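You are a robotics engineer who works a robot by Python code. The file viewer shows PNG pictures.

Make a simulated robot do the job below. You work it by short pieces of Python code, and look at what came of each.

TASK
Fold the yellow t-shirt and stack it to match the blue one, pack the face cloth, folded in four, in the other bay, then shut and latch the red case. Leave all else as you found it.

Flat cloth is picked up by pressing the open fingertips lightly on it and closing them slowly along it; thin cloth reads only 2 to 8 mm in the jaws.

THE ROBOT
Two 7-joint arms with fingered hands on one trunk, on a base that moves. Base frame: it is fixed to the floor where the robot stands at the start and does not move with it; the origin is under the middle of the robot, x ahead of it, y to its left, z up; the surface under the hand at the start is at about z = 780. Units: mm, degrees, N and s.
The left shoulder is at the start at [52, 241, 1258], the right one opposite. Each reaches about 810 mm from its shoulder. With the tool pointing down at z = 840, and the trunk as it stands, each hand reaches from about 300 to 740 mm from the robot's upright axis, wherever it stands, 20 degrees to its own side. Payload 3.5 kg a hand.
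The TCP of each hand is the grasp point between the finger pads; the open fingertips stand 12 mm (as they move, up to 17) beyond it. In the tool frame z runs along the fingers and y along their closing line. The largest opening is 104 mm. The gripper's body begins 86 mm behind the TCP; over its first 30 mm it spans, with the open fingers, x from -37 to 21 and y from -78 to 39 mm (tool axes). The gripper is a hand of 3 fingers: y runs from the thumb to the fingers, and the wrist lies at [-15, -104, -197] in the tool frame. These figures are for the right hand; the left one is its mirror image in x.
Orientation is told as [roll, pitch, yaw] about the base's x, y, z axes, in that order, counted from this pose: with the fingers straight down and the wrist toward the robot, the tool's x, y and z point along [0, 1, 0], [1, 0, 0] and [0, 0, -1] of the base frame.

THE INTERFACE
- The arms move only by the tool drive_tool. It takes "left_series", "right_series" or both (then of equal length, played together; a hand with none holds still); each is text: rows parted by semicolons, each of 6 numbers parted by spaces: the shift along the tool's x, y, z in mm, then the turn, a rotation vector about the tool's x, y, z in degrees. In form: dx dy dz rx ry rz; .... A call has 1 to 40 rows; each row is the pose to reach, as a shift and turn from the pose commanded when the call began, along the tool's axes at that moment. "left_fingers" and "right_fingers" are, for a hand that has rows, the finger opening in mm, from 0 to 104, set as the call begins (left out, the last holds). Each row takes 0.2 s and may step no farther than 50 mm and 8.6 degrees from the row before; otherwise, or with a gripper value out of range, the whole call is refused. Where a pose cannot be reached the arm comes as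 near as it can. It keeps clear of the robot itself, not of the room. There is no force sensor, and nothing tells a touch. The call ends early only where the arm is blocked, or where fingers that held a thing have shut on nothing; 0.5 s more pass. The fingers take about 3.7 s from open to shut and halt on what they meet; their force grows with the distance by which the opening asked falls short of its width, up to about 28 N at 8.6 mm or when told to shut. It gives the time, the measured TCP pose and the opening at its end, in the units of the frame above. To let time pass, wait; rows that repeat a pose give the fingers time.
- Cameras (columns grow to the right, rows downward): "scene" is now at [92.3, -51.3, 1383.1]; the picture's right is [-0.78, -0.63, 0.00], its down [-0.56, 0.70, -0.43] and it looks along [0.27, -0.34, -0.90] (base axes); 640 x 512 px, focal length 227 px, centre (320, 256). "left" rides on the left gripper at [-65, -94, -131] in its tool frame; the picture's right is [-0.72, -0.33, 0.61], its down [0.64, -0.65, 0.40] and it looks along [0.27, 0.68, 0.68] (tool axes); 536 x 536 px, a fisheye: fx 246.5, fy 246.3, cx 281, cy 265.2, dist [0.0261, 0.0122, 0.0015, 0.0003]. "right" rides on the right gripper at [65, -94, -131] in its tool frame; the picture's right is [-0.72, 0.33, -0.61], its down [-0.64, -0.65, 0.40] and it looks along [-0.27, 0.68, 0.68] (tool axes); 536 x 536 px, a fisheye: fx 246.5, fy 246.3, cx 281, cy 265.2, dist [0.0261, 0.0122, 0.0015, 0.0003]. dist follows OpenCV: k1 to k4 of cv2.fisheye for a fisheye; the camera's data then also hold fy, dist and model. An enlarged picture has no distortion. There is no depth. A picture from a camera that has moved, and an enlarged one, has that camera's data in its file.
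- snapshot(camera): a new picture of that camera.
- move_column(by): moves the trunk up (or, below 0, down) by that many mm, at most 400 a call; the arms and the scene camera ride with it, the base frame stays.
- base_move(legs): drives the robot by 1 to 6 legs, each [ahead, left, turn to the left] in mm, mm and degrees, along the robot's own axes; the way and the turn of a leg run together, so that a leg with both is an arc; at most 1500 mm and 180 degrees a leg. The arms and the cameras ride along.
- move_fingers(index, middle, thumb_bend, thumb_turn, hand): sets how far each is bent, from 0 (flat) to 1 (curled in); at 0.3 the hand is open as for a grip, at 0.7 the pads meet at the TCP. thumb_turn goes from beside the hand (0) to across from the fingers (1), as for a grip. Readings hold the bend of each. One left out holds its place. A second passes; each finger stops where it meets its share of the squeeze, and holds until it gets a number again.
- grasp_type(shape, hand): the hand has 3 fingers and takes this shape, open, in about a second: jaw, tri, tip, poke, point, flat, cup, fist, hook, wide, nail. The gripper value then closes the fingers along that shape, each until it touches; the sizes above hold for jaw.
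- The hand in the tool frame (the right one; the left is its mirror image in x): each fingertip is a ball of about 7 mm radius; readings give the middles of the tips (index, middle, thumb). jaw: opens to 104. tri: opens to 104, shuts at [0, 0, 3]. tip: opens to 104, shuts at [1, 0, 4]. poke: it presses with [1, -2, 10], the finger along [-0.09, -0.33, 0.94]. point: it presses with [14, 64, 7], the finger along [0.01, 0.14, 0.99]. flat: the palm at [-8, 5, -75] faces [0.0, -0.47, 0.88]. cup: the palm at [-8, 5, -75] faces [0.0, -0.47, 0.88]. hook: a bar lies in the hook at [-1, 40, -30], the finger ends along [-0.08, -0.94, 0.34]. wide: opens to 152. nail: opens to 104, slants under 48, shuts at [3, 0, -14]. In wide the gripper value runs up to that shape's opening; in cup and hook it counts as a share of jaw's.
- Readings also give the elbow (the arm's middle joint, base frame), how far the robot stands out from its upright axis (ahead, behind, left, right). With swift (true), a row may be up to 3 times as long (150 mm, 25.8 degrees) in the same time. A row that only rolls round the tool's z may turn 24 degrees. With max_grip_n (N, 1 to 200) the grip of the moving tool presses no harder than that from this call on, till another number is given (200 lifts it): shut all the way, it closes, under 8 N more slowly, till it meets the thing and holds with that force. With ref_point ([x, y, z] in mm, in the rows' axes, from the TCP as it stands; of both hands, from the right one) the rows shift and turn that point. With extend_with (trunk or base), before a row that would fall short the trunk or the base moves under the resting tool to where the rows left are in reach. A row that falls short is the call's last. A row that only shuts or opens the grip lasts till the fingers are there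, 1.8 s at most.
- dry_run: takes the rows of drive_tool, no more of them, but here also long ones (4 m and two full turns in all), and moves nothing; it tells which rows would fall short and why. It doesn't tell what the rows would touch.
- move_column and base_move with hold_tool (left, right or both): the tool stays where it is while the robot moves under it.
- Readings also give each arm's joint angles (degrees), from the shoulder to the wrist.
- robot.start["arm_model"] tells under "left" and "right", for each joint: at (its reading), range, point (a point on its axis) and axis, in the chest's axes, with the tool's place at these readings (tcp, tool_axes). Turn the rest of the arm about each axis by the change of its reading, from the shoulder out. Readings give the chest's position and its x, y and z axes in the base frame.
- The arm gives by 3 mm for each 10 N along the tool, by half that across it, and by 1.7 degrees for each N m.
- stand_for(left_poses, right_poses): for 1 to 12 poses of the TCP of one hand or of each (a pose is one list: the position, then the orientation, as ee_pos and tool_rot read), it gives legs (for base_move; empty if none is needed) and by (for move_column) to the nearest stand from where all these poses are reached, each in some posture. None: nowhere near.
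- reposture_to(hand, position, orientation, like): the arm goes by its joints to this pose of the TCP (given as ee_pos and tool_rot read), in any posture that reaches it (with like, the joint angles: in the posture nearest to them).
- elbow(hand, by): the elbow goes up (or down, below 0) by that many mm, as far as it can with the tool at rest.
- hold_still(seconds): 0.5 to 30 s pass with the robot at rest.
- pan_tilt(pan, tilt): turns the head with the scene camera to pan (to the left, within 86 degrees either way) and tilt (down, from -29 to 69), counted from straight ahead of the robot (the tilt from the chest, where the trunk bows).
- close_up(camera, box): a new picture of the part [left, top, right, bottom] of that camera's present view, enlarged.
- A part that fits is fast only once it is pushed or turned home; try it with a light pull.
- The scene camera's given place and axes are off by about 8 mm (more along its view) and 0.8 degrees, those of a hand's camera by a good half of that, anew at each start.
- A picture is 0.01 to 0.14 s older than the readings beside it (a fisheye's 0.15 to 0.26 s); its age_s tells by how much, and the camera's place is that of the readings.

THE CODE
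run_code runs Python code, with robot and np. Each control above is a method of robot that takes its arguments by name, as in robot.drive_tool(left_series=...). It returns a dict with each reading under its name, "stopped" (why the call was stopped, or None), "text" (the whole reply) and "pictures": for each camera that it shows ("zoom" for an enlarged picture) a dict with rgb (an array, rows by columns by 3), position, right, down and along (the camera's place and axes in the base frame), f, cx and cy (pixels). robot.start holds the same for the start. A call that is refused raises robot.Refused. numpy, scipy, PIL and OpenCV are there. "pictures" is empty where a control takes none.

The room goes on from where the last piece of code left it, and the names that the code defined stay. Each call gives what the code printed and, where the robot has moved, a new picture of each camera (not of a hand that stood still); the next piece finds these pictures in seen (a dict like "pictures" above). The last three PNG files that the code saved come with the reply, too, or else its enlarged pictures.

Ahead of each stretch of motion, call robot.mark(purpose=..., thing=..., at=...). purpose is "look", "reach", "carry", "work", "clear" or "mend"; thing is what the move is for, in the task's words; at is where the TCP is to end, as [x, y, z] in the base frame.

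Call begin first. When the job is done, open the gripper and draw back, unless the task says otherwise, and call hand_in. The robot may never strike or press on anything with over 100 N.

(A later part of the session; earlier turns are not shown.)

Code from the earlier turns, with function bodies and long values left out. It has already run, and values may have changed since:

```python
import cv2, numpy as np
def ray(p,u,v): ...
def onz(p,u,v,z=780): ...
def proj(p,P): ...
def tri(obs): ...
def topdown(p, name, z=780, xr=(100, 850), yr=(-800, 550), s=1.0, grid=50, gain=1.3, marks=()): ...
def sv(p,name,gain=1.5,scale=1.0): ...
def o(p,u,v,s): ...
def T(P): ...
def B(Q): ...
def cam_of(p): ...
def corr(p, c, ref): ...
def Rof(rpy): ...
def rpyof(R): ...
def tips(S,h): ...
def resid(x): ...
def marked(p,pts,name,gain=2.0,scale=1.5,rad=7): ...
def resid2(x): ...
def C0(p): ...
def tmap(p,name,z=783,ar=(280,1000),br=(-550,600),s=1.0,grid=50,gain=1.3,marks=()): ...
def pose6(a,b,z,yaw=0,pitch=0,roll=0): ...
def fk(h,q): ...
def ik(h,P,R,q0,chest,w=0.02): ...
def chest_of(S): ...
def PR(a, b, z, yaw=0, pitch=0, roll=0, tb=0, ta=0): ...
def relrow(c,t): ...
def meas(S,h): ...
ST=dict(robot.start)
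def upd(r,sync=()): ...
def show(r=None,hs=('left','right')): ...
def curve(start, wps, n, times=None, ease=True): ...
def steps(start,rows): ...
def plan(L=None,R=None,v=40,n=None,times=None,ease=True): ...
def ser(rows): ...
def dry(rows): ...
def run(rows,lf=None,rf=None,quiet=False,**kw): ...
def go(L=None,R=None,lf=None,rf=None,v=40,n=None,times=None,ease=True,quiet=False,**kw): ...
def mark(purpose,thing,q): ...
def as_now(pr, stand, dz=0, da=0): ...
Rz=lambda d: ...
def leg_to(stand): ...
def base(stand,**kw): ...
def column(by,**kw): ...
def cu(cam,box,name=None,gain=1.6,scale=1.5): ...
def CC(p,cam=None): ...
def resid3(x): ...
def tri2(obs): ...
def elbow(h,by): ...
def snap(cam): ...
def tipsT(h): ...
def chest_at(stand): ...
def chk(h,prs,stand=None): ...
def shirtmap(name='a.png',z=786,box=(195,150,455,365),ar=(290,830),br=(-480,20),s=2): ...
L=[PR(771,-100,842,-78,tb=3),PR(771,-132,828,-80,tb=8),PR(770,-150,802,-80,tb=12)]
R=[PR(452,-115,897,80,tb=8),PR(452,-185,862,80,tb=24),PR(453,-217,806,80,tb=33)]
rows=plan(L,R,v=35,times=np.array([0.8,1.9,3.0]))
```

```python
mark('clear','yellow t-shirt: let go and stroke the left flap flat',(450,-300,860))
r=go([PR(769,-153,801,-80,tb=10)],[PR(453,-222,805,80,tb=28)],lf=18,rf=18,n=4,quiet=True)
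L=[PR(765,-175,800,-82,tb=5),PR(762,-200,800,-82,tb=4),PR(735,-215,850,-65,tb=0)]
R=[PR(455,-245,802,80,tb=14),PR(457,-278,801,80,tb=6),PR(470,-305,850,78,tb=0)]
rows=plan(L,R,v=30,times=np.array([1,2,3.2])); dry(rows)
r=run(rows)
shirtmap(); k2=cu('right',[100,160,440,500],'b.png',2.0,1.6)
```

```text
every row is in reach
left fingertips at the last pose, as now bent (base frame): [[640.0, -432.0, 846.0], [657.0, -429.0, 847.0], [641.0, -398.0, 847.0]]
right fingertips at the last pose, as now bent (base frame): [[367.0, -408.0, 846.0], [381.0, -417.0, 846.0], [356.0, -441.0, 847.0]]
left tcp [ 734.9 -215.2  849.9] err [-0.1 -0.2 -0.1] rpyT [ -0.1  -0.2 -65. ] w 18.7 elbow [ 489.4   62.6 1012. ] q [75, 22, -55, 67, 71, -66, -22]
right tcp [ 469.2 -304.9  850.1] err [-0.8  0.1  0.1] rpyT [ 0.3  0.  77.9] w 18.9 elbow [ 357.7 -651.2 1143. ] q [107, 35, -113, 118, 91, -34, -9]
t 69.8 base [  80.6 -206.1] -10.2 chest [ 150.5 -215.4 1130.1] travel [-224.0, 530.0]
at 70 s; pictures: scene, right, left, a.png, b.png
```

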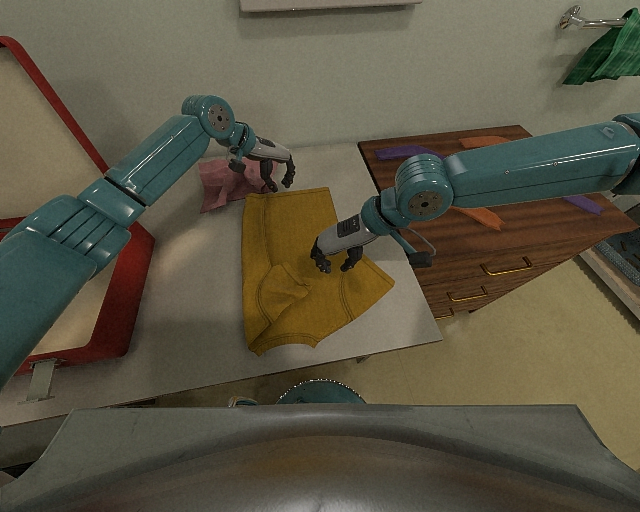

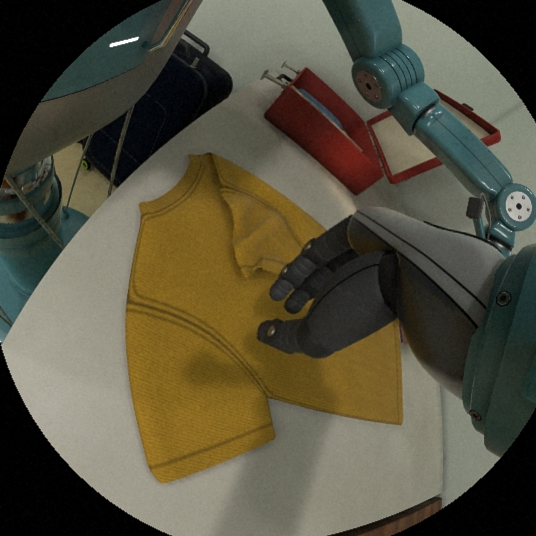

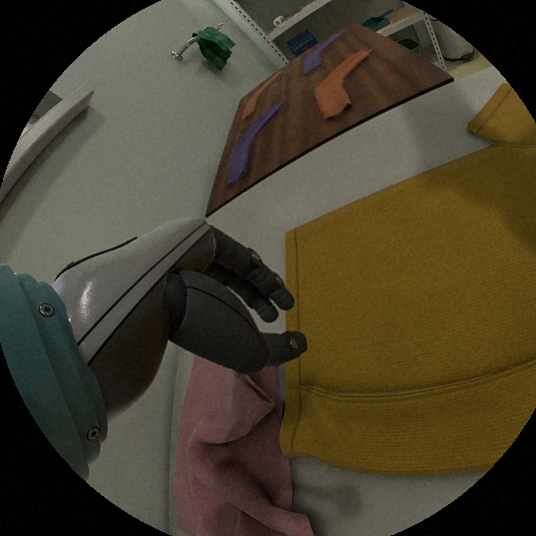

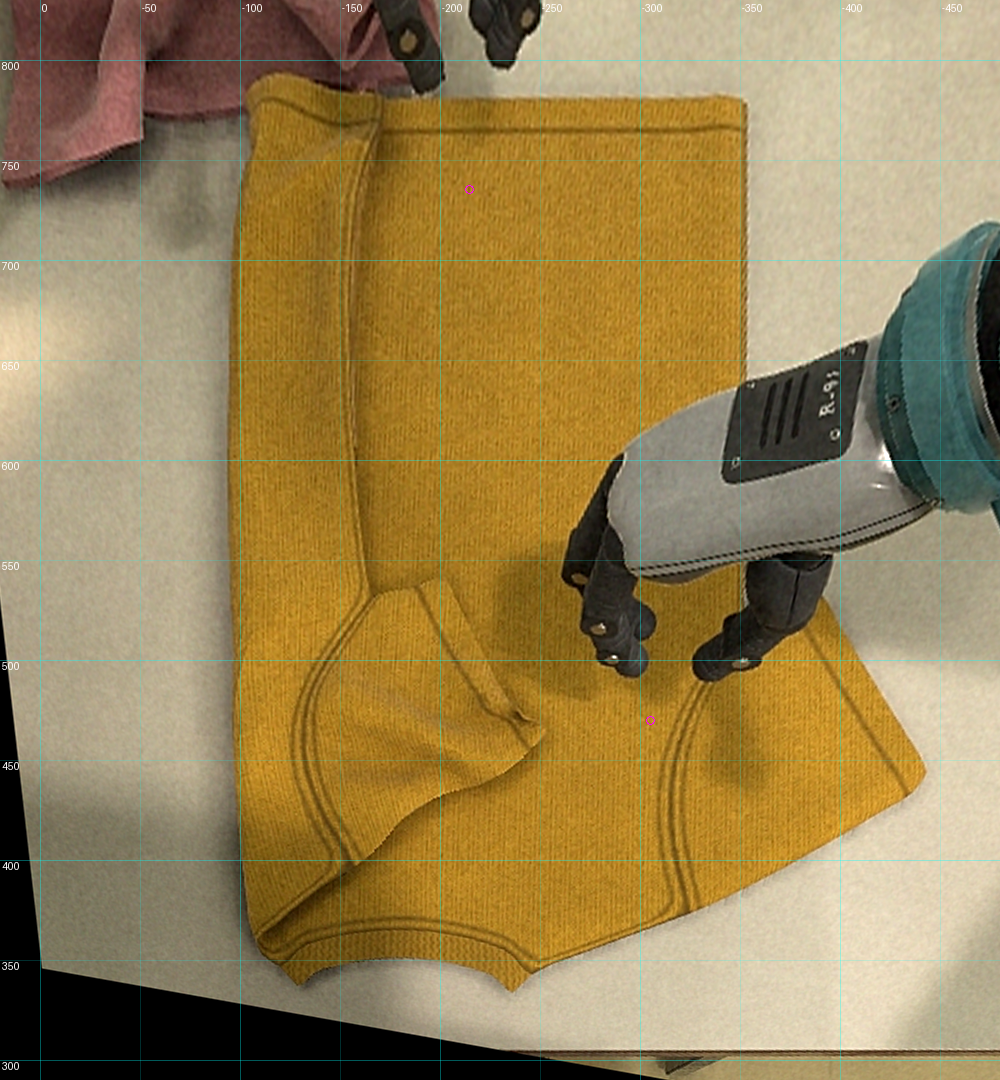

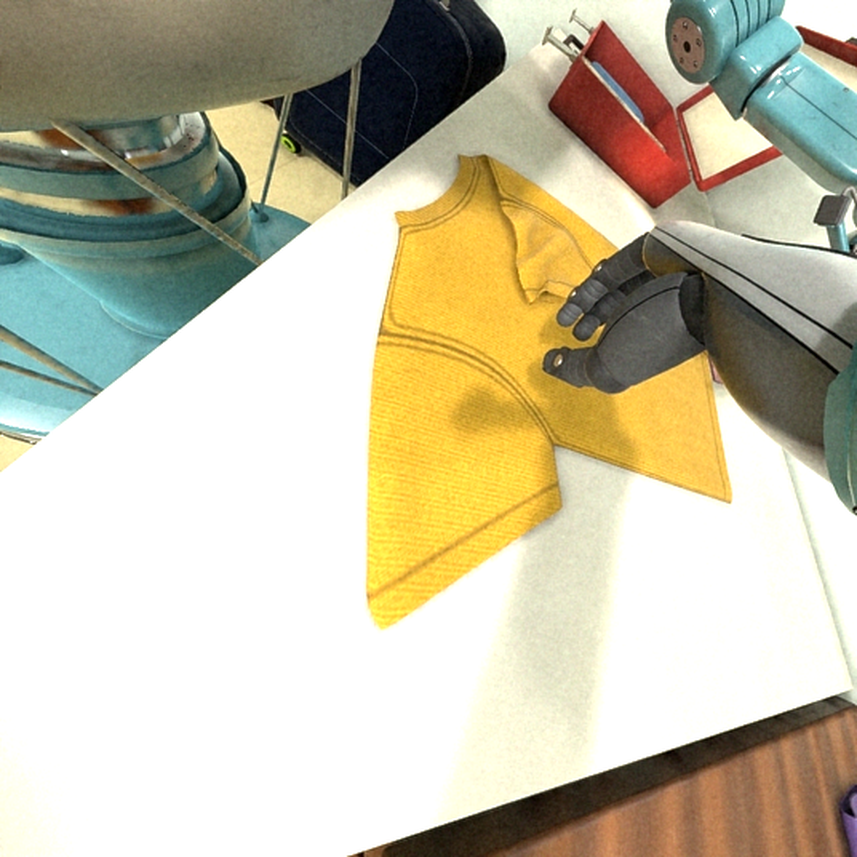

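```python
Lp=[PR(600,-260,870,-65),PR(449,-412,850,-65),PR(449,-412,792,-65),PR(450,-290,900,-75,tb=-5),PR(452,-160,806,-82,tb=-28)]
Rp=[PR(620,-380,870,78),PR(764,-332,850,82),PR(764,-332,792,82),PR(764,-280,835,82,tb=-3),PR(764,-232,802,82,tb=-12),PR(764,-180,800,82,tb=-4)]
for stand in [(90,-206,8),(90,-230,12),(95,-250,15),(80,-280,20)]:
    print(stand); chk('left',Lp[2:],stand); chk('right',Rp[2:],stand)
    L=[as_now(p,stand) for p in Lp]+[as_now(Lp[-1],stand)]; R=[as_now(p,stand) for p in Rp]
    print(robot.dry_run(**ser({'left':L,'right':R}))['text'].split('left fingertips')[0])
```

```text
(90, -206, 8)
   left err 0.0 q [57, -18, -79, 83, 32, -70, 18] elbow [361.8 -42.4 934.7] wrist [ 418.6 -311.   989.3] cam [ 350.4 -354.3  923. ]
   left err 0.0 q [64, 3, -64, 114, 54, -81, 9] elbow [390.9  71.3 950.7] wrist [ 437.6 -168.4 1087.4] cam [ 362.9 -204.9 1024.1]
   left err 0.0 q [31, 30, -42, 114, 83, -59, -46] elbow [235.4 194.1 876.7] wrist [452.5  25.8 930.6] cam [374.6 -24.3 882.2]
   right err 0.1 q [86, 26, -87, 37, 122, -64, -76] elbow [ 498.6 -497.2 1054.3] wrist [ 764.2 -437.5  989.2] cam [ 686.6 -416.   923. ]
   right err 0.0 q [92, 23, -91, 42, 118, -63, -64] elbow [ 507.9 -478.3 1081.1] wrist [ 764.3 -375.1 1037.4] cam [ 686.6 -357.1  970.2]
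   right err 0.0 q [91, 7, -95, 26, 113, -64, -62] elbow [ 508.5 -393.5 1071.9] wrist [ 764.3 -294.2 1016.8] cam [ 686.6 -287.   947.6]
   right err 2.6 q [89, -2, -90, 11, 118, -63, -71] elbow [ 497.5 -347.5 1062.9] wrist [ 760.6 -272.3 1004.3] cam [ 686.6 -254.7  936.5]
right hand would fall short: row 6 (row 6: the arm is stretched; short by 9.0 mm and 1.0 degrees; the last pose is in reach with the trunk moved by -100.0 mm; with extend_with the robot looks for a place from which the rows are in reach)

(90, -230, 12)
   left err 0.0 q [57, -17, -80, 85, 34, -70, 15] elbow [349.4 -45.6 933.4] wrist [ 418.6 -311.   989.3] cam [ 350.4 -354.3  923. ]
   left err 0.0 q [64, 3, -64, 113, 57, -80, 5] elbow [372.   67.8 952.4] wrist [ 437.6 -168.4 1087.4] cam [ 362.9 -204.9 1024.1]
   left err 0.0 q [32, 27, -41, 110, 86, -64, -51] elbow [218.9 169.7 875.1] wrist [452.5  25.8 930.6] cam [374.6 -24.3 882.2]
   right err 0.0 q [86, 34, -89, 48, 121, -59, -70] elbow [ 509.5 -531.  1057.9] wrist [ 764.3 -437.5  989.2] cam [ 686.6 -416.   923. ]
   right err 0.0 q [93, 29, -93, 51, 117, -59, -58] elbow [ 521.3 -505.5 1085. ] wrist [ 764.3 -375.1 1037.4] cam [ 686.6 -357.1  970.2]
   right err 0.0 q [93, 14, -98, 38, 112, -60, -54] elbow [ 526.2 -428.6 1076.9] wrist [ 764.3 -294.2 1016.8] cam [ 686.6 -287.   947.6]
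   right err 0.0 q [90, 8, -92, 28, 117, -58, -61] elbow [ 520.  -394.6 1063.6] wrist [ 764.3 -271.5 1004.1] cam [ 686.6 -254.7  936.5]
every row is in reach

(95, -250, 15)
   left err 0.0 q [56, -17, -81, 87, 35, -70, 13] elbow [342.8 -48.1 930.3] wrist [ 418.6 -311.   989.3] cam [ 350.4 -354.3  923. ]
   left err 0.0 q [64, 3, -64, 113, 59, -80, 3] elbow [360.4  64.1 952.1] wrist [ 437.6 -168.4 1087.4] cam [ 362.9 -204.9 1024.1]
   left err 0.0 q [33, 26, -40, 108, 88, -67, -53] elbow [209.  152.3 875.2] wrist [452.5  25.8 930.6] cam [374.6 -24.3 882.2]
   right err 0.0 q [87, 40, -91, 56, 121, -54, -65] elbow [ 522.1 -557.  1062.7] wrist [ 764.3 -437.5  989.2] cam [ 686.6 -416.   923. ]
   right err 0.0 q [94, 34, -95, 58, 116, -56, -53] elbow [ 535.7 -527.8 1089.7] wrist [ 764.3 -375.1 1037.4] cam [ 686.6 -357.1  970.2]
   right err 0.0 q [94, 20, -100, 46, 111, -57, -48] elbow [ 543.4 -453.1 1082.4] wrist [ 764.3 -294.2 1016.8] cam [ 686.6 -287.   947.6]
   right err 0.0 q [90, 14, -95, 39, 115, -54, -53] elbow [ 539.2 -425.5 1067.1] wrist [ 764.3 -271.5 1004.1] cam [ 686.6 -254.7  936.5]
every row is in reach

(80, -280, 20)
   left err 0.0 q [58, -17, -81, 85, 41, -68, 7] elbow [315.1 -56.1 937.2] wrist [ 418.6 -311.   989.3] cam [ 350.4 -354.3  923. ]
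   left err 0.0 q [66, 2, -64, 108, 64, -78, -5] elbow [324.1  54.2 961.3] wrist [ 437.6 -168.4 1087.4] cam [ 362.9 -204.9 1024.1]
   left err 0.0 q [39, 21, -41, 99, 91, -72, -59] elbow [193.2 119.3 881.8] wrist [452.5  25.8 930.6] cam [374.6 -24.3 882.2]
   right err 0.0 q [87, 43, -92, 57, 121, -53, -63] elbow [ 527.5 -566.1 1065. ] wrist [ 764.3 -437.5  989.2] cam [ 686.6 -416.   923. ]
   right err 0.0 q [94, 37, -95, 58, 116, -55, -52] elbow [ 540.5 -534.2 1091.2] wrist [ 764.3 -375.1 1037.4] cam [ 686.6 -357.1  970.2]
   right err 0.0 q [94, 22, -100, 44, 112, -56, -47] elbow [ 545.4 -455.7 1082.6] wrist [ 764.3 -294.2 1016.8] cam [ 686.6 -287.   947.6]
   right err 0.0 q [90, 16, -95, 36, 116, -54, -53] elbow [ 539.6 -425.9 1067.2] wrist [ 764.3 -271.5 1004.1] cam [ 686.6 -254.7  936.5]
every row is in reach
at 70 s; pictures: scene
```

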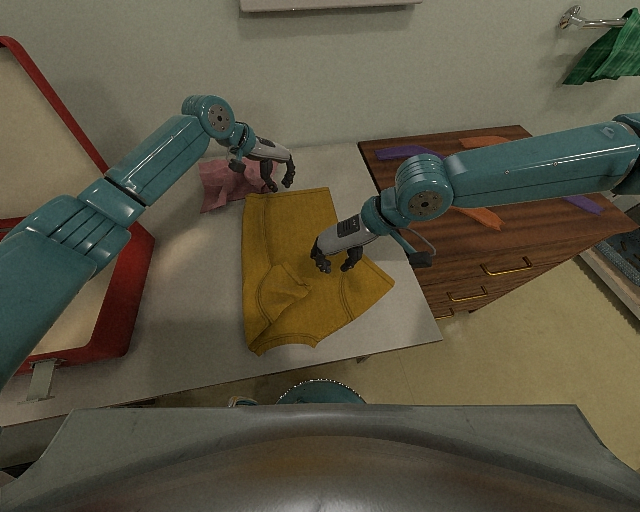

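```python
mark('reach','yellow t-shirt, right sleeve and hem corner',(449,-412,815))
rows=plan([PR(620,-205,865,-65),PR(490,-270,865,-65)],[PR(540,-375,865,78),PR(625,-385,865,78)],v=45); dry(rows)
r=run(rows,lf=24,rf=24)
if not r['stopped']: r=base((90,-258,15),hold_tool='both')
rows=plan([PR(455,-370,850,-65),PR(449,-414,815,-65)],[PR(740,-345,850,82),PR(764,-333,815,84)],v=42); dry(rows)
if not r['stopped']: r=run(rows)
print(tipsT('left'),tipsT('right'))
tmap(snap('left'),'a.png',z=783,ar=(350,570),br=(-500,-280),s=4,grid=20,gain=1.8,marks=tipsT('left'))
tmap(snap('right'),'b.png',z=782,ar=(640,840),br=(-440,-220),s=4,grid=20,gain=1.8,marks=tipsT('right'))
```

```text
every row is in reach
left fingertips at the last pose, as now bent (base frame): [[390.0, -415.0, 861.0], [407.0, -412.0, 862.0], [391.0, -381.0, 862.0]]
right fingertips at the last pose, as now bent (base frame): [[492.0, -530.0, 861.0], [507.0, -538.0, 861.0], [482.0, -561.0, 862.0]]
left tcp [ 490.2 -269.9  865.1] err [0.2 0.1 0.1] rpyT [  0.   -0.2 -64.9] w 23.1 elbow [456.5  92.5 961. ] q [63, 28, -63, 126, 47, -81, 28]
right tcp [ 624.2 -384.5  864.9] err [-0.8  0.5 -0.1] rpyT [ 0.1 -0.1 78. ] w 23.7 elbow [ 378.5 -626.3 1112. ] q [100, 30, -100, 75, 122, -54, -55]
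t 71.9 base [  80.6 -206.1] -10.2 chest [ 151.  -215.3 1128.6] travel [-224.0, 530.0]
left tcp [ 490.8 -262.7  864.9] err [0. 0. 0.] rpyT [ -0.1   0.  -63.9] w 23.1 elbow [358.4  82.2 969. ] q [68, 7, -70, 108, 56, -76, 9]
right tcp [ 627.5 -374.8  864.7] err [0. 0. 0.] rpyT [ 0.1  0.  79.1] w 23.7 elbow [ 445.4 -686.8 1127. ] q [106, 70, -108, 109, 108, -44, -34]
t 76.4 base [  93.4 -257.1] 16.1 chest [ 159.1 -234.2 1129.1] travel [-223.0, 531.0]
every row is in reach
left fingertips at the last pose, as now bent (base frame): [[310.0, -544.0, 811.0], [327.0, -542.0, 811.0], [310.0, -505.0, 812.0]]
right fingertips at the last pose, as now bent (base frame): [[640.0, -516.0, 811.0], [655.0, -523.0, 811.0], [630.0, -555.0, 812.0]]
left tcp [ 449.2 -414.3  815.2] err [ 0.2 -0.3  0.2] rpyT [ -0.1   0.2 -64.9] w 23.1 elbow [378.4 -38.1 987. ] q [72, -16, -89, 89, 47, -64, 24]
right tcp [ 763.7 -332.5  815.2] err [-0.3  0.5  0.2] rpyT [ 0.3 -0.2 84.1] w 23.7 elbow [ 526.9 -560.4 1082. ] q [92, 41, -97, 57, 126, -56, -66]
t 78.1 base [  93.4 -257.1] 16.1 chest [ 159.2 -234.1 1128.7] travel [-223.0, 531.0]
[[ 451.6 -435.1  811.3]
 [ 466.9 -426.8  810.9]
 [ 440.6 -396.   811.8]] [[ 760.1 -312.8  811.4]
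 [ 776.2 -314.3  811.5]
 [ 762.3 -352.3  812.1]]
at 78 s; pictures: scene, right, left, a.png, b.png
```

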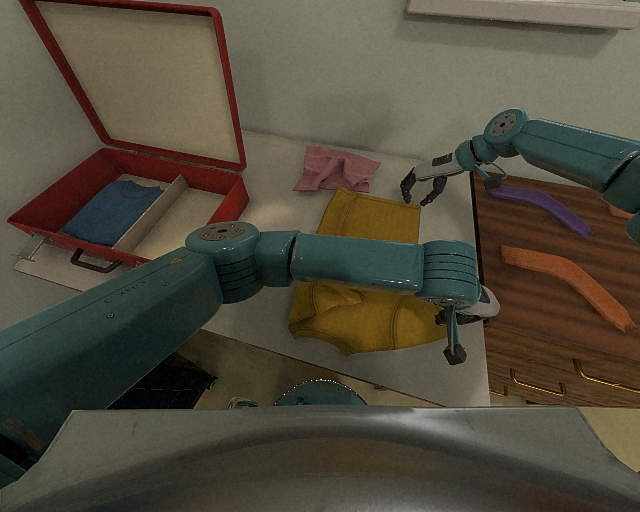

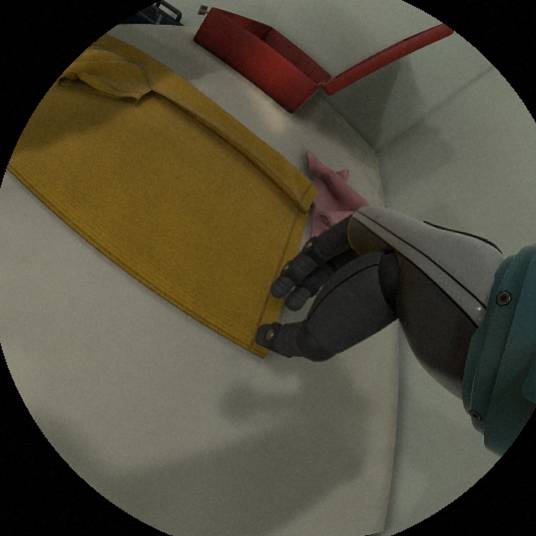

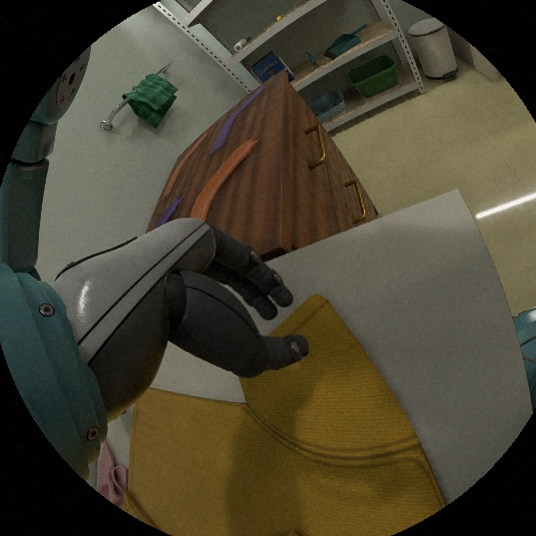

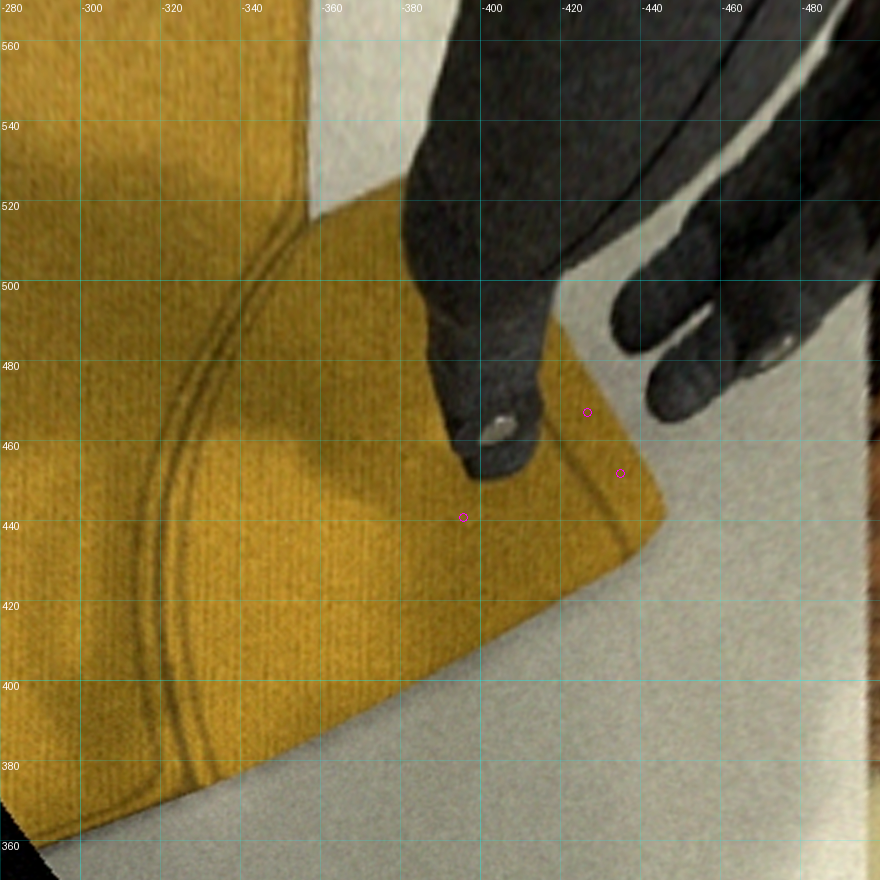

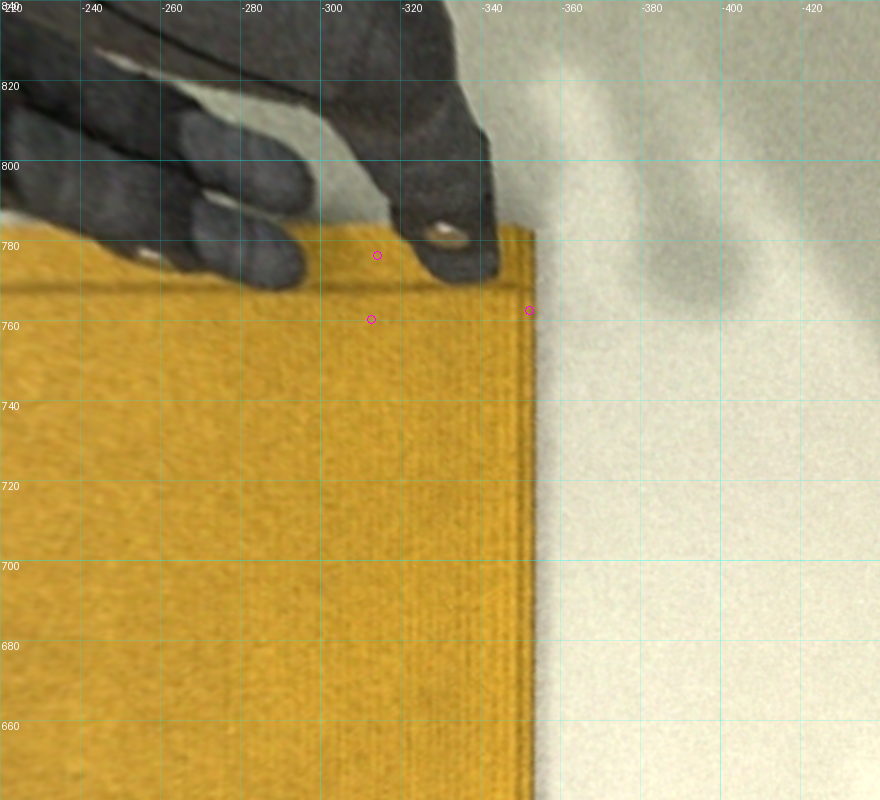

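```python
r=go([PR(446,-416,800,-65),PR(446,-416,791,-65)],[PR(766,-334,800,84),PR(766,-334,791,84)],n=4)
mark('work','yellow t-shirt: pinch the right cuff and hem corner',(441,-405,791))
r=go([PR(441,-405,791,-65)],[PR(767,-322,791,84)],lf=0,rf=0,n=5,ease=False)
print(ST['left_fingertips'],ST['right_fingertips'])
r=robot.hold_still(seconds=0.5) if ST['left_gripper_width']>3 or ST['right_gripper_width']>3 else None
if r: upd(r); show(r)
k1=cu('left',[235,255,365,385],'a.png',2.4,1.5); k2=cu('right',[205,250,335,380],'b.png',2.2,1.5)
```

```text
left tcp [ 445.7 -417.   793.2] err [-0.3 -1.   2.2] rpyT [ -0.1  -0.1 -64.8] w 23.3 elbow [371.7 -40.1 976. ] q [70, -16, -91, 87, 45, -62, 24]
right tcp [ 765.8 -333.2  793. ] err [-0.2  0.8  2. ] rpyT [ 0.1 -0.3 84. ] w 23.9 elbow [ 526.8 -553.2 1068. ] q [89, 39, -96, 54, 126, -55, -69]
t 79.1 base [  93.4 -257.1] 16.1 chest [ 158.6 -233.9 1128.9] travel [-223.0, 531.0]
left tcp [ 440.9 -406.3  794.3] err [-0.1 -1.3  3.3] rpyT [ -0.2  -0.3 -64.9] w 0.0 elbow [372.1 -27.4 973. ] q [70, -14, -91, 91, 44, -62, 25]
right tcp [ 767.3 -320.8  794.1] err [0.3 1.2 3.1] rpyT [ 0.1 -0.3 84. ] w 0.0 elbow [ 531.2 -543.5 1071. ] q [90, 37, -98, 52, 128, -54, -69]
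t 80.6 base [  93.4 -257.1] 16.1 chest [ 158.5 -233.9 1128.6] travel [-223.0, 531.0]
[[-5.9, 6.9, 5.5], [10.7, 3.6, 5.7], [0.2, -9.0, 5.7]] [[5.8, 3.2, 3.7], [-10.6, 3.4, 4.9], [0.2, -9.2, 4.9]]
at 81 s; pictures: scene, right, left, a.png, b.png
```

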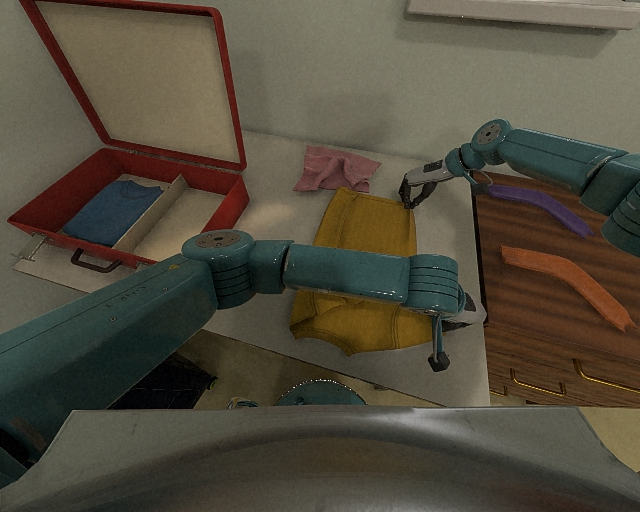

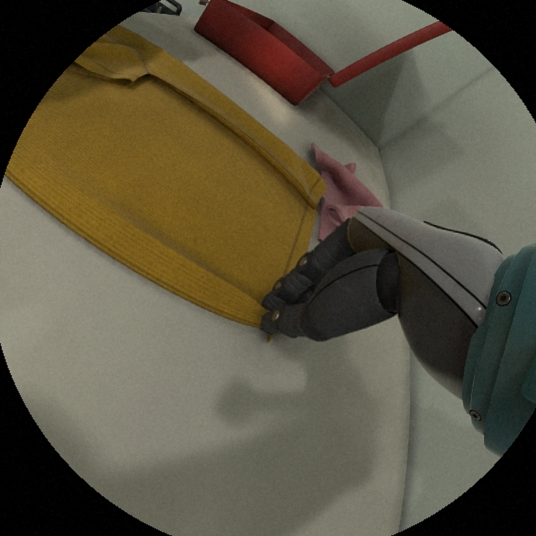

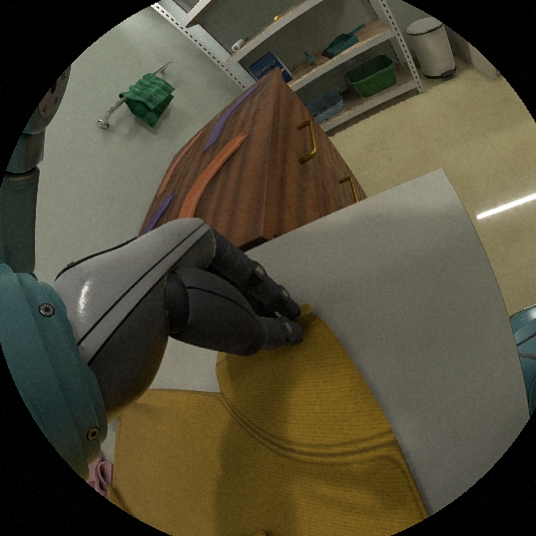

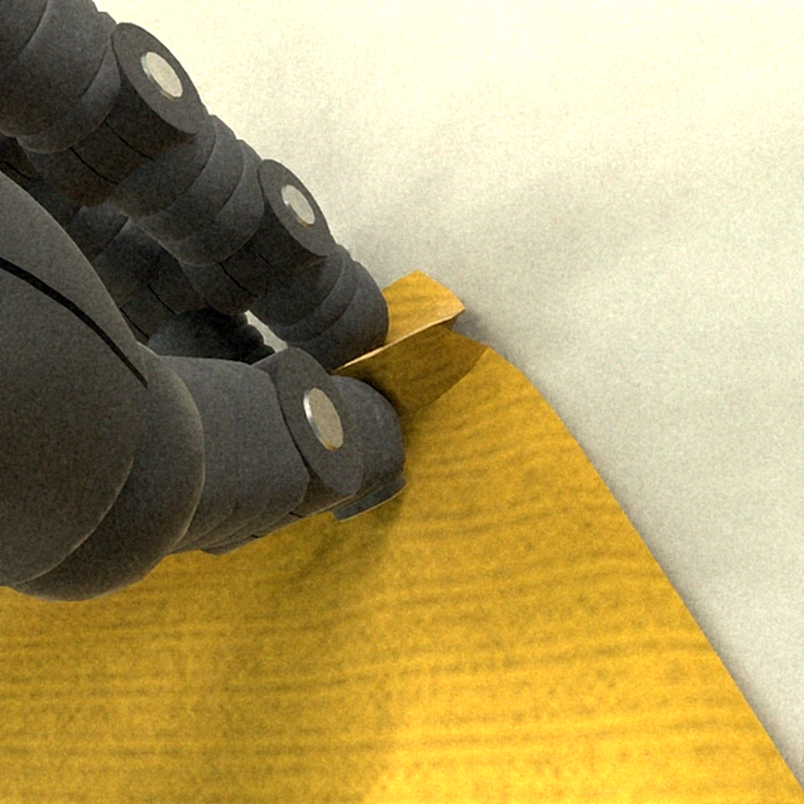

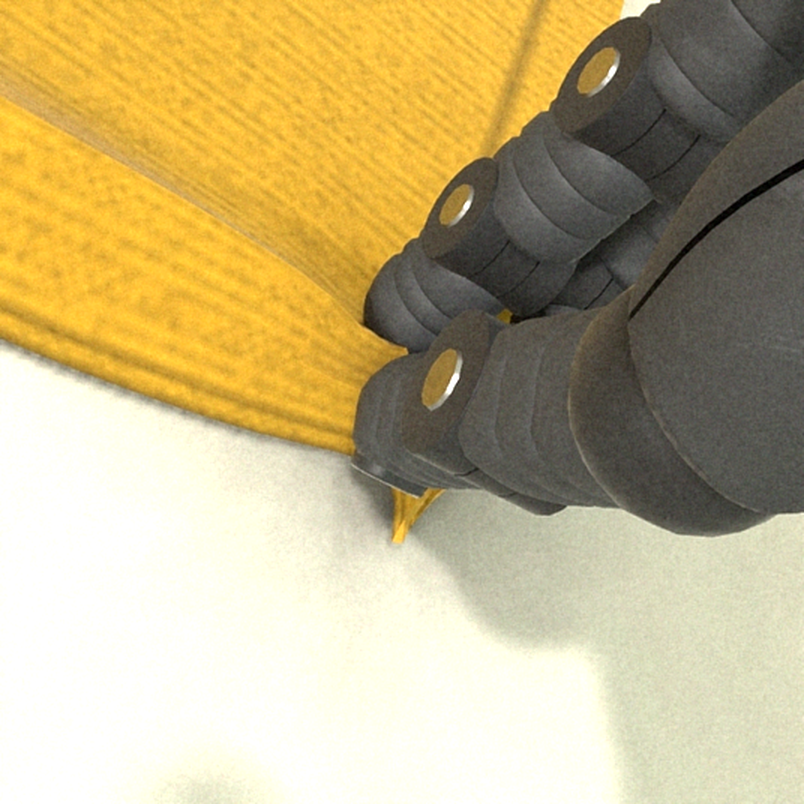

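```python
mark('work','yellow t-shirt: fold the right side in',(445,-152,806))
L=[PR(442,-388,850,-68),PR(443,-335,892,-73,tb=-3),PR(444,-265,903,-78,tb=-8),PR(445,-190,868,-82,tb=-20),PR(446,-156,807,-84,tb=-28)]
R=[PR(767,-316,813,84),PR(767,-298,828,84,tb=-1),PR(767,-272,831,84,tb=-4),PR(767,-248,822,84,tb=-9),PR(767,-237,802,84,tb=-13)]
rows=plan(L,R,v=38,times=np.array([.85,1.8,2.8,3.9,4.9])); dry(rows); print(len(rows['left']))
r=run(rows)
shirtmap(box=(260,150,480,380),ar=(290,830),br=(-420,20)); k2=cu('right',[40,120,340,420],'b.png',2.0,1.6)
```

```text
every row is in reach
left fingertips at the last pose, as now bent (base frame): [[376.0, -282.0, 805.0], [392.0, -283.0, 804.0], [384.0, -271.0, 800.0]]
right fingertips at the last pose, as now bent (base frame): [[663.0, -440.0, 797.0], [678.0, -448.0, 798.0], [664.0, -452.0, 800.0]]
13
left tcp [ 446.5 -155.5  807.4] err [0.5 0.5 0.4] rpyT [ -3.  -27.6 -83.4] w 0.0 elbow [242.7 215.8 954. ] q [56, 39, -71, 107, 109, -45, -61]
right tcp [ 766.4 -237.1  802.7] err [-0.6 -0.1  0.7] rpyT [-1.2 12.9 83.9] w 0.0 elbow [ 544.7 -444.6 1087. ] q [96, 18, -105, 42, 117, -58, -53]
t 84.1 base [  93.4 -257.1] 16.1 chest [ 159.1 -234.3 1128.8] travel [-223.0, 531.0]
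at 84 s; pictures: scene, right, left, a.png, b.png
```

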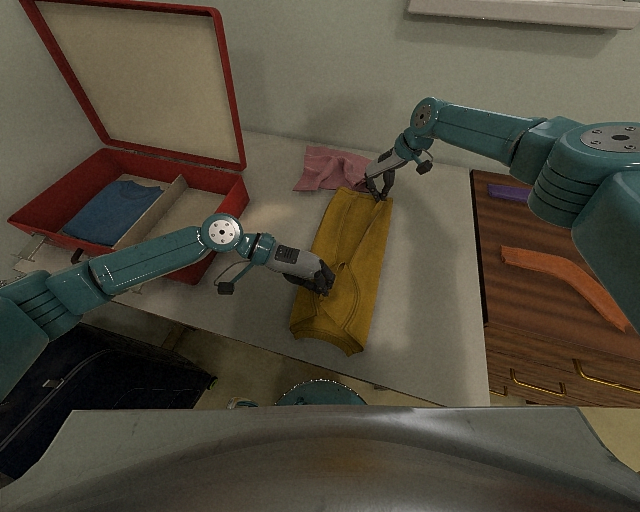

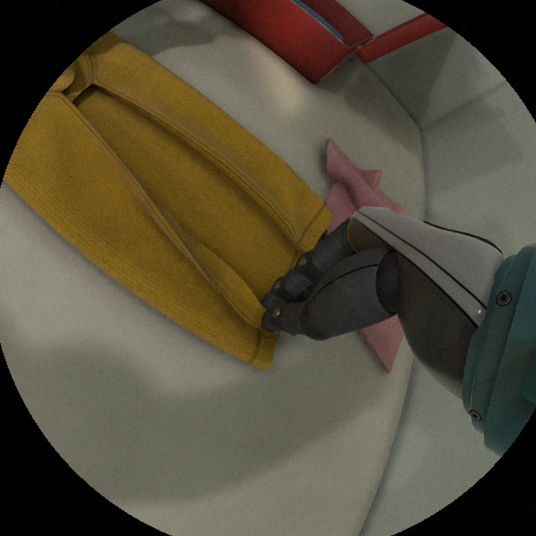

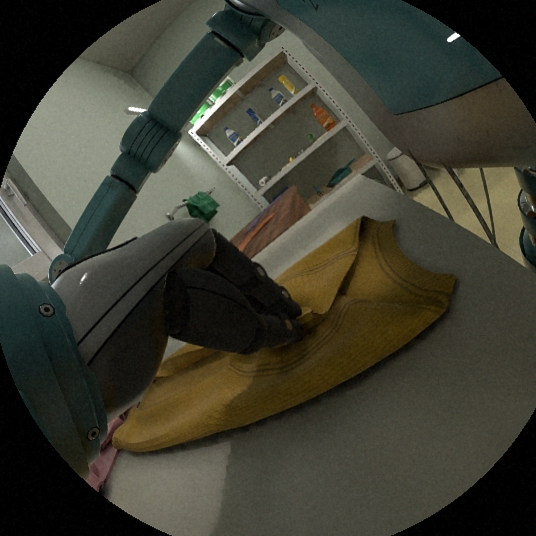

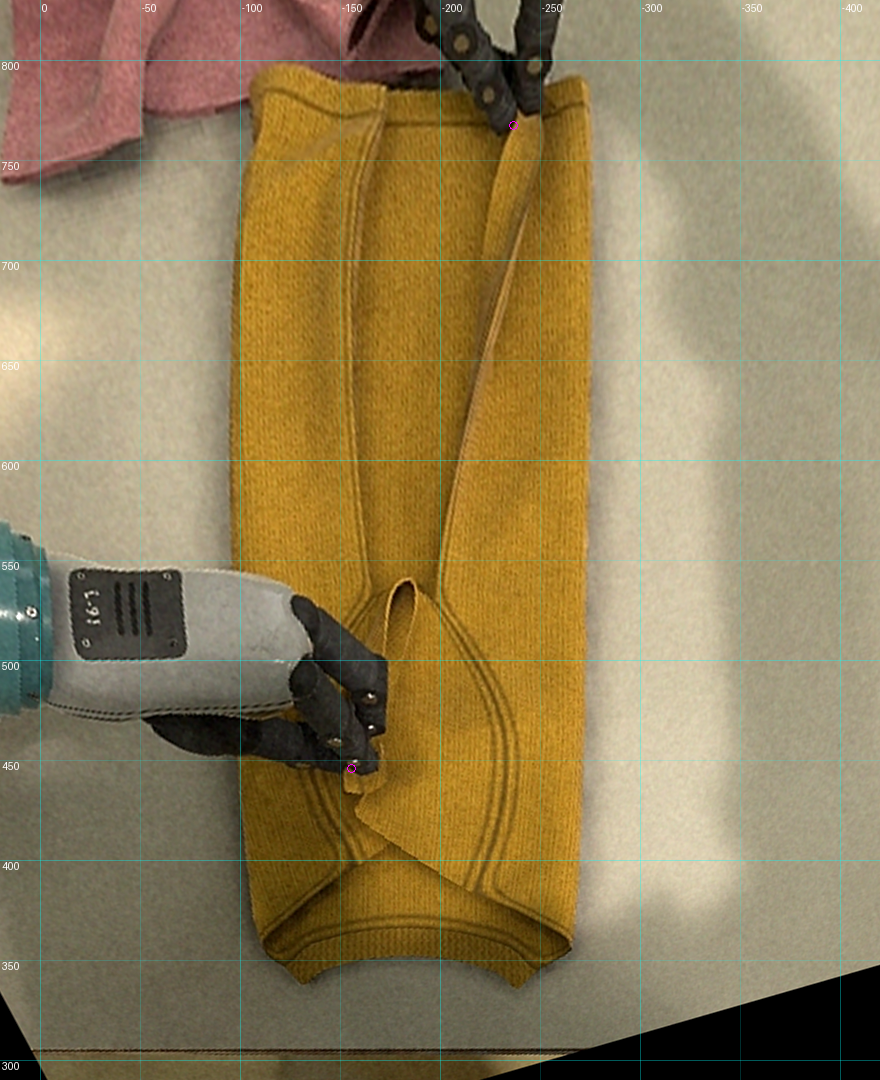

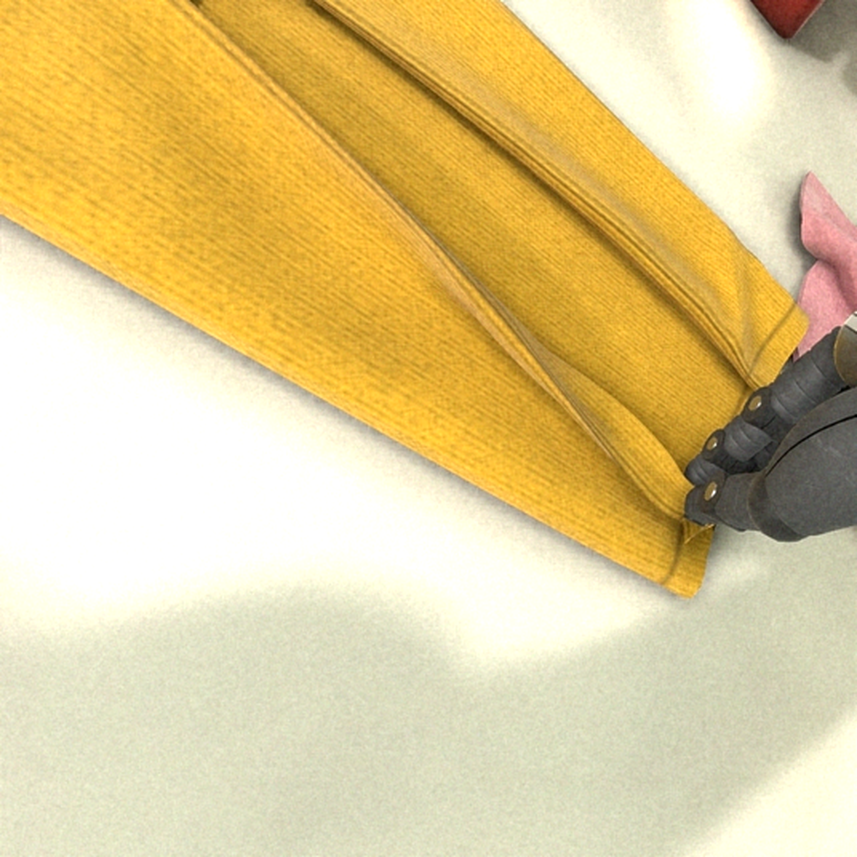

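```python
mark('clear','yellow t-shirt: let go and stroke the right flap flat',(440,-95,850))
r=go([PR(446,-152,807,-84,tb=-23)],[PR(767,-233,801,84,tb=-10)],lf=16,rf=16,n=4,quiet=True)
L=[PR(448,-132,806,-84,tb=-12),PR(450,-108,806,-84,tb=-4),PR(440,-90,855,-70)]
R=[PR(765,-214,800,84,tb=-3),PR(763,-194,801,84,tb=2),PR(730,-205,850,72)]
rows=plan(L,R,v=30,times=np.array([1,2,3.3])); dry(rows)
r=run(rows)
shirtmap(box=(260,150,480,380),ar=(290,830),br=(-420,20)); k2=cu('left',[230,170,530,470],'b.png',2.0,1.6)
```

```text
every row is in reach
left fingertips at the last pose, as now bent (base frame): [[391.0, -227.0, 851.0], [408.0, -227.0, 851.0], [395.0, -194.0, 852.0]]
right fingertips at the last pose, as now bent (base frame): [[645.0, -388.0, 846.0], [660.0, -397.0, 846.0], [633.0, -417.0, 847.0]]
left tcp [440.  -89.4 855. ] err [0.  0.6 0. ] rpyT [  0.2   0.2 -69.9] w 17.6 elbow [ 265.6  247.6 1036. ] q [78, 45, -79, 126, 78, -58, -8]
right tcp [ 730.3 -205.3  849.7] err [ 0.3 -0.3 -0.3] rpyT [-0.1  0.  71.7] w 15.6 elbow [ 542.4 -514.1 1133. ] q [105, 32, -113, 74, 114, -36, -25]
t 87.5 base [  93.4 -257.1] 16.1 chest [ 159.1 -234.2 1129.3] travel [-223.0, 531.0]
at 87 s; pictures: scene, right, left, a.png, b.png
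```

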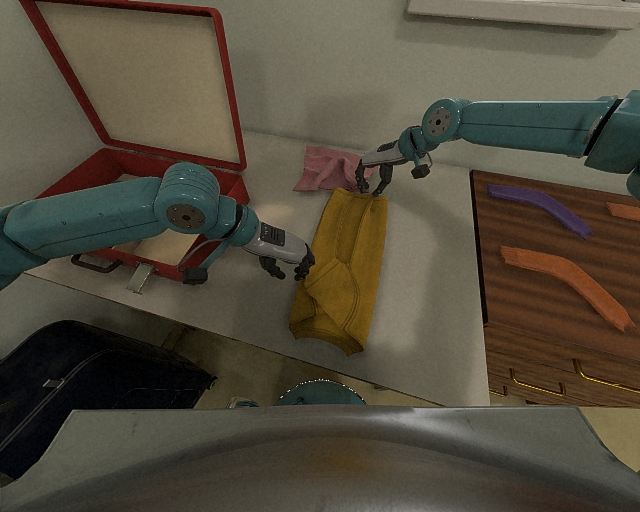

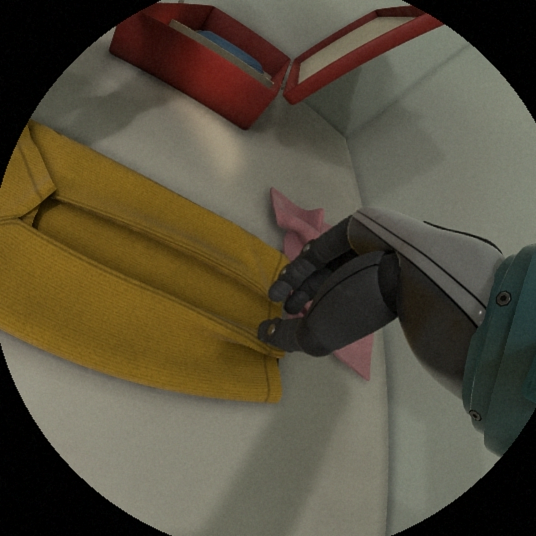

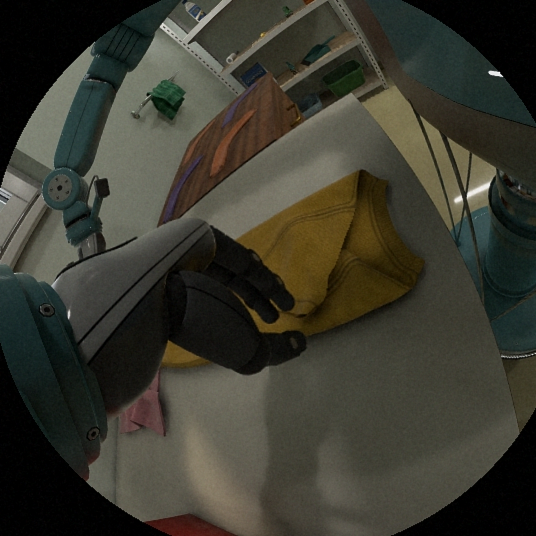

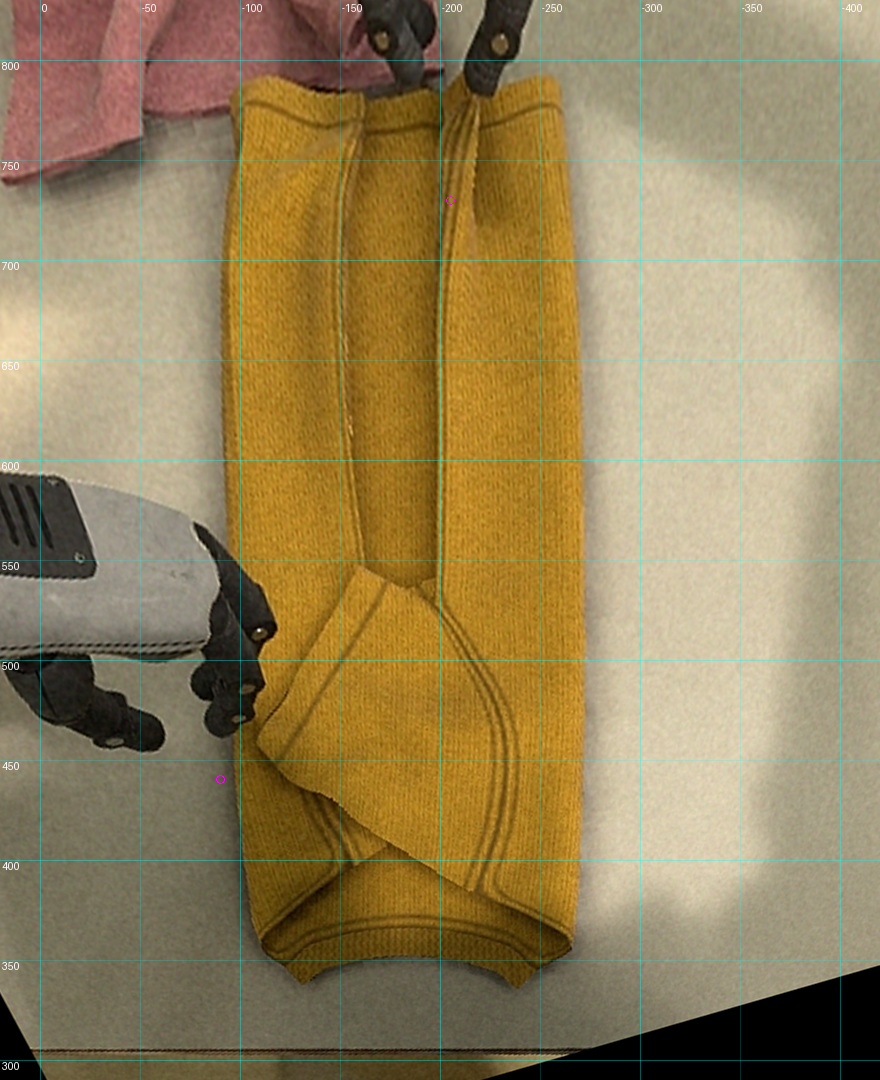

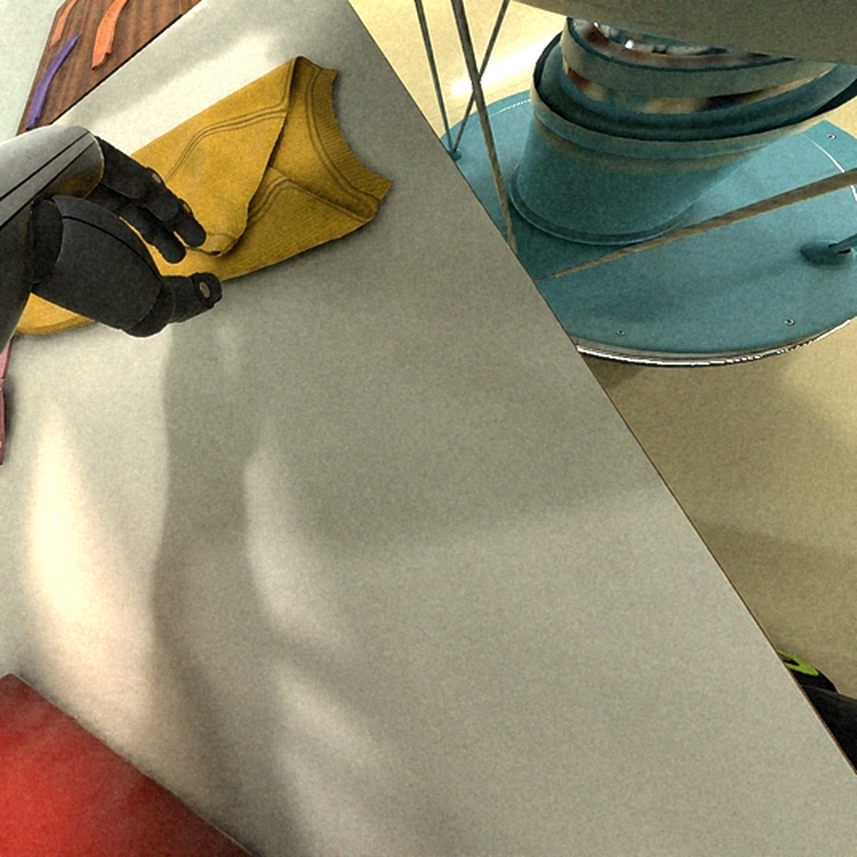

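```python
Lp=[PR(400,-118,850,-35),PR(380,-122,792,-21),PR(392,-124,792,-21),PR(440,-120,900,-21),PR(570,-118,945,-21),PR(690,-116,900,-21,ta=6),PR(737,-115,815,-21,ta=12),PR(785,-113,812,-21)]
Rp=[PR(480,-275,860,40),PR(380,-251,792,21),PR(392,-249,792,21),PR(440,-248,900,21),PR(570,-246,945,21),PR(690,-243,900,21,ta=6),PR(737,-241,815,21,ta=12),PR(785,-240,812,21)]
print(T(Lp[-2][1][:,2]))
for stand in [(30,-184,0),(50,-184,0),(70,-184,0)]:
    print(stand)
    if stand[0]==50: chk('left',Lp[1:],stand)
    L=[as_now(p,stand) for p in Lp]; R=[as_now(p,stand) for p in Rp]
    print(robot.dry_run(**ser({'left':L,'right':R}))['text'].split('left fingertips')[0])
```

```text
[-0.2 -0.  -1. ]
(30, -184, 0)
left hand would fall short: row 7, 8 (row 7: the arm is stretched; short by 8.0 mm and 0.0 degrees; the last pose is in reach with the trunk moved by -150.0 mm; with extend_with the robot looks for a place from which the rows are in reach)
right hand would fall short: row 7, 8 (row 7: the arm is stretched; short by 11.0 mm and 1.0 degrees; the last pose is in reach with the trunk moved by -150.0 mm; with extend_with the robot looks for a place from which the rows are in reach)

(50, -184, 0)
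   left err 7.5 q [49, 31, -81, 141, 10, -99, 68] elbow [311.2 192.4 913.6] wrist [294.3 -77.1 987.4] cam [ 268.9 -149.   923. ]
   left err 0.0 q [50, 32, -80, 141, 11, -97, 68] elbow [311.9 197.8 917.6] wrist [299.9 -72.5 989.3] cam [ 280.9 -151.   923. ]
   left err 1.5 q [65, 28, -63, 141, 36, -108, 64] elbow [370.6 178.  968.8] wrist [ 349.7  -69.7 1097.7] cam [ 328.9 -147.  1031. ]
   left err 0.0 q [74, 25, -55, 115, 45, -96, 47] elbow [ 398.7  167.9 1011.4] wrist [ 477.9  -66.5 1142.3] cam [ 458.9 -145.  1076. ]
   left err 0.0 q [79, 15, -55, 75, 48, -80, 26] elbow [ 420.4  116.2 1026.7] wrist [ 619.   -64.4 1105.8] cam [ 593.3 -143.  1041.9]
   left err 0.0 q [81, 1, -54, 35, 51, -66, 7] elbow [ 428.9   42.2 1037.6] wrist [ 687.9  -63.4 1027.1] cam [ 655.6 -142.   966.2]
   left err 0.0 q [82, -2, -55, 26, 49, -50, 2] elbow [ 428.9   25.4 1043.1] wrist [ 692.9  -61.4 1009.3] cam [ 673.9 -140.   943. ]
left hand would fall short: row 1, 2 (row 1: joint 4 at its end (1 is at the shoulder); short by 6.0 mm and 8.0 degrees; another posture of the arm reaches the last pose; with extend_with the robot looks for a place from which the rows are in reach)
right hand would fall short: row 2 (row 2: the arm would meet the robot's body; short by 5.0 mm and 1.0 degrees; another posture of the arm reaches the last pose; with extend_with the robot looks for a place from which the rows are in reach)

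(70, -184, 0)
left hand would fall short: row 1, 2, 3, 4 (row 1: joint 4 at its end (1 is at the shoulder); short by 17.0 mm and 17.0 degrees; another posture of the arm reaches the last pose; with extend_with the robot looks for a place from which the rows are in reach)
right hand would fall short: row 2, 3, 4 (row 2: joint 4 at its end (1 is at the shoulder); short by 62.0 mm and 9.0 degrees; another posture of the arm reaches the last pose; with extend_with the robot looks for a place from which the rows are in reach)
at 87 s; pictures: scene
```

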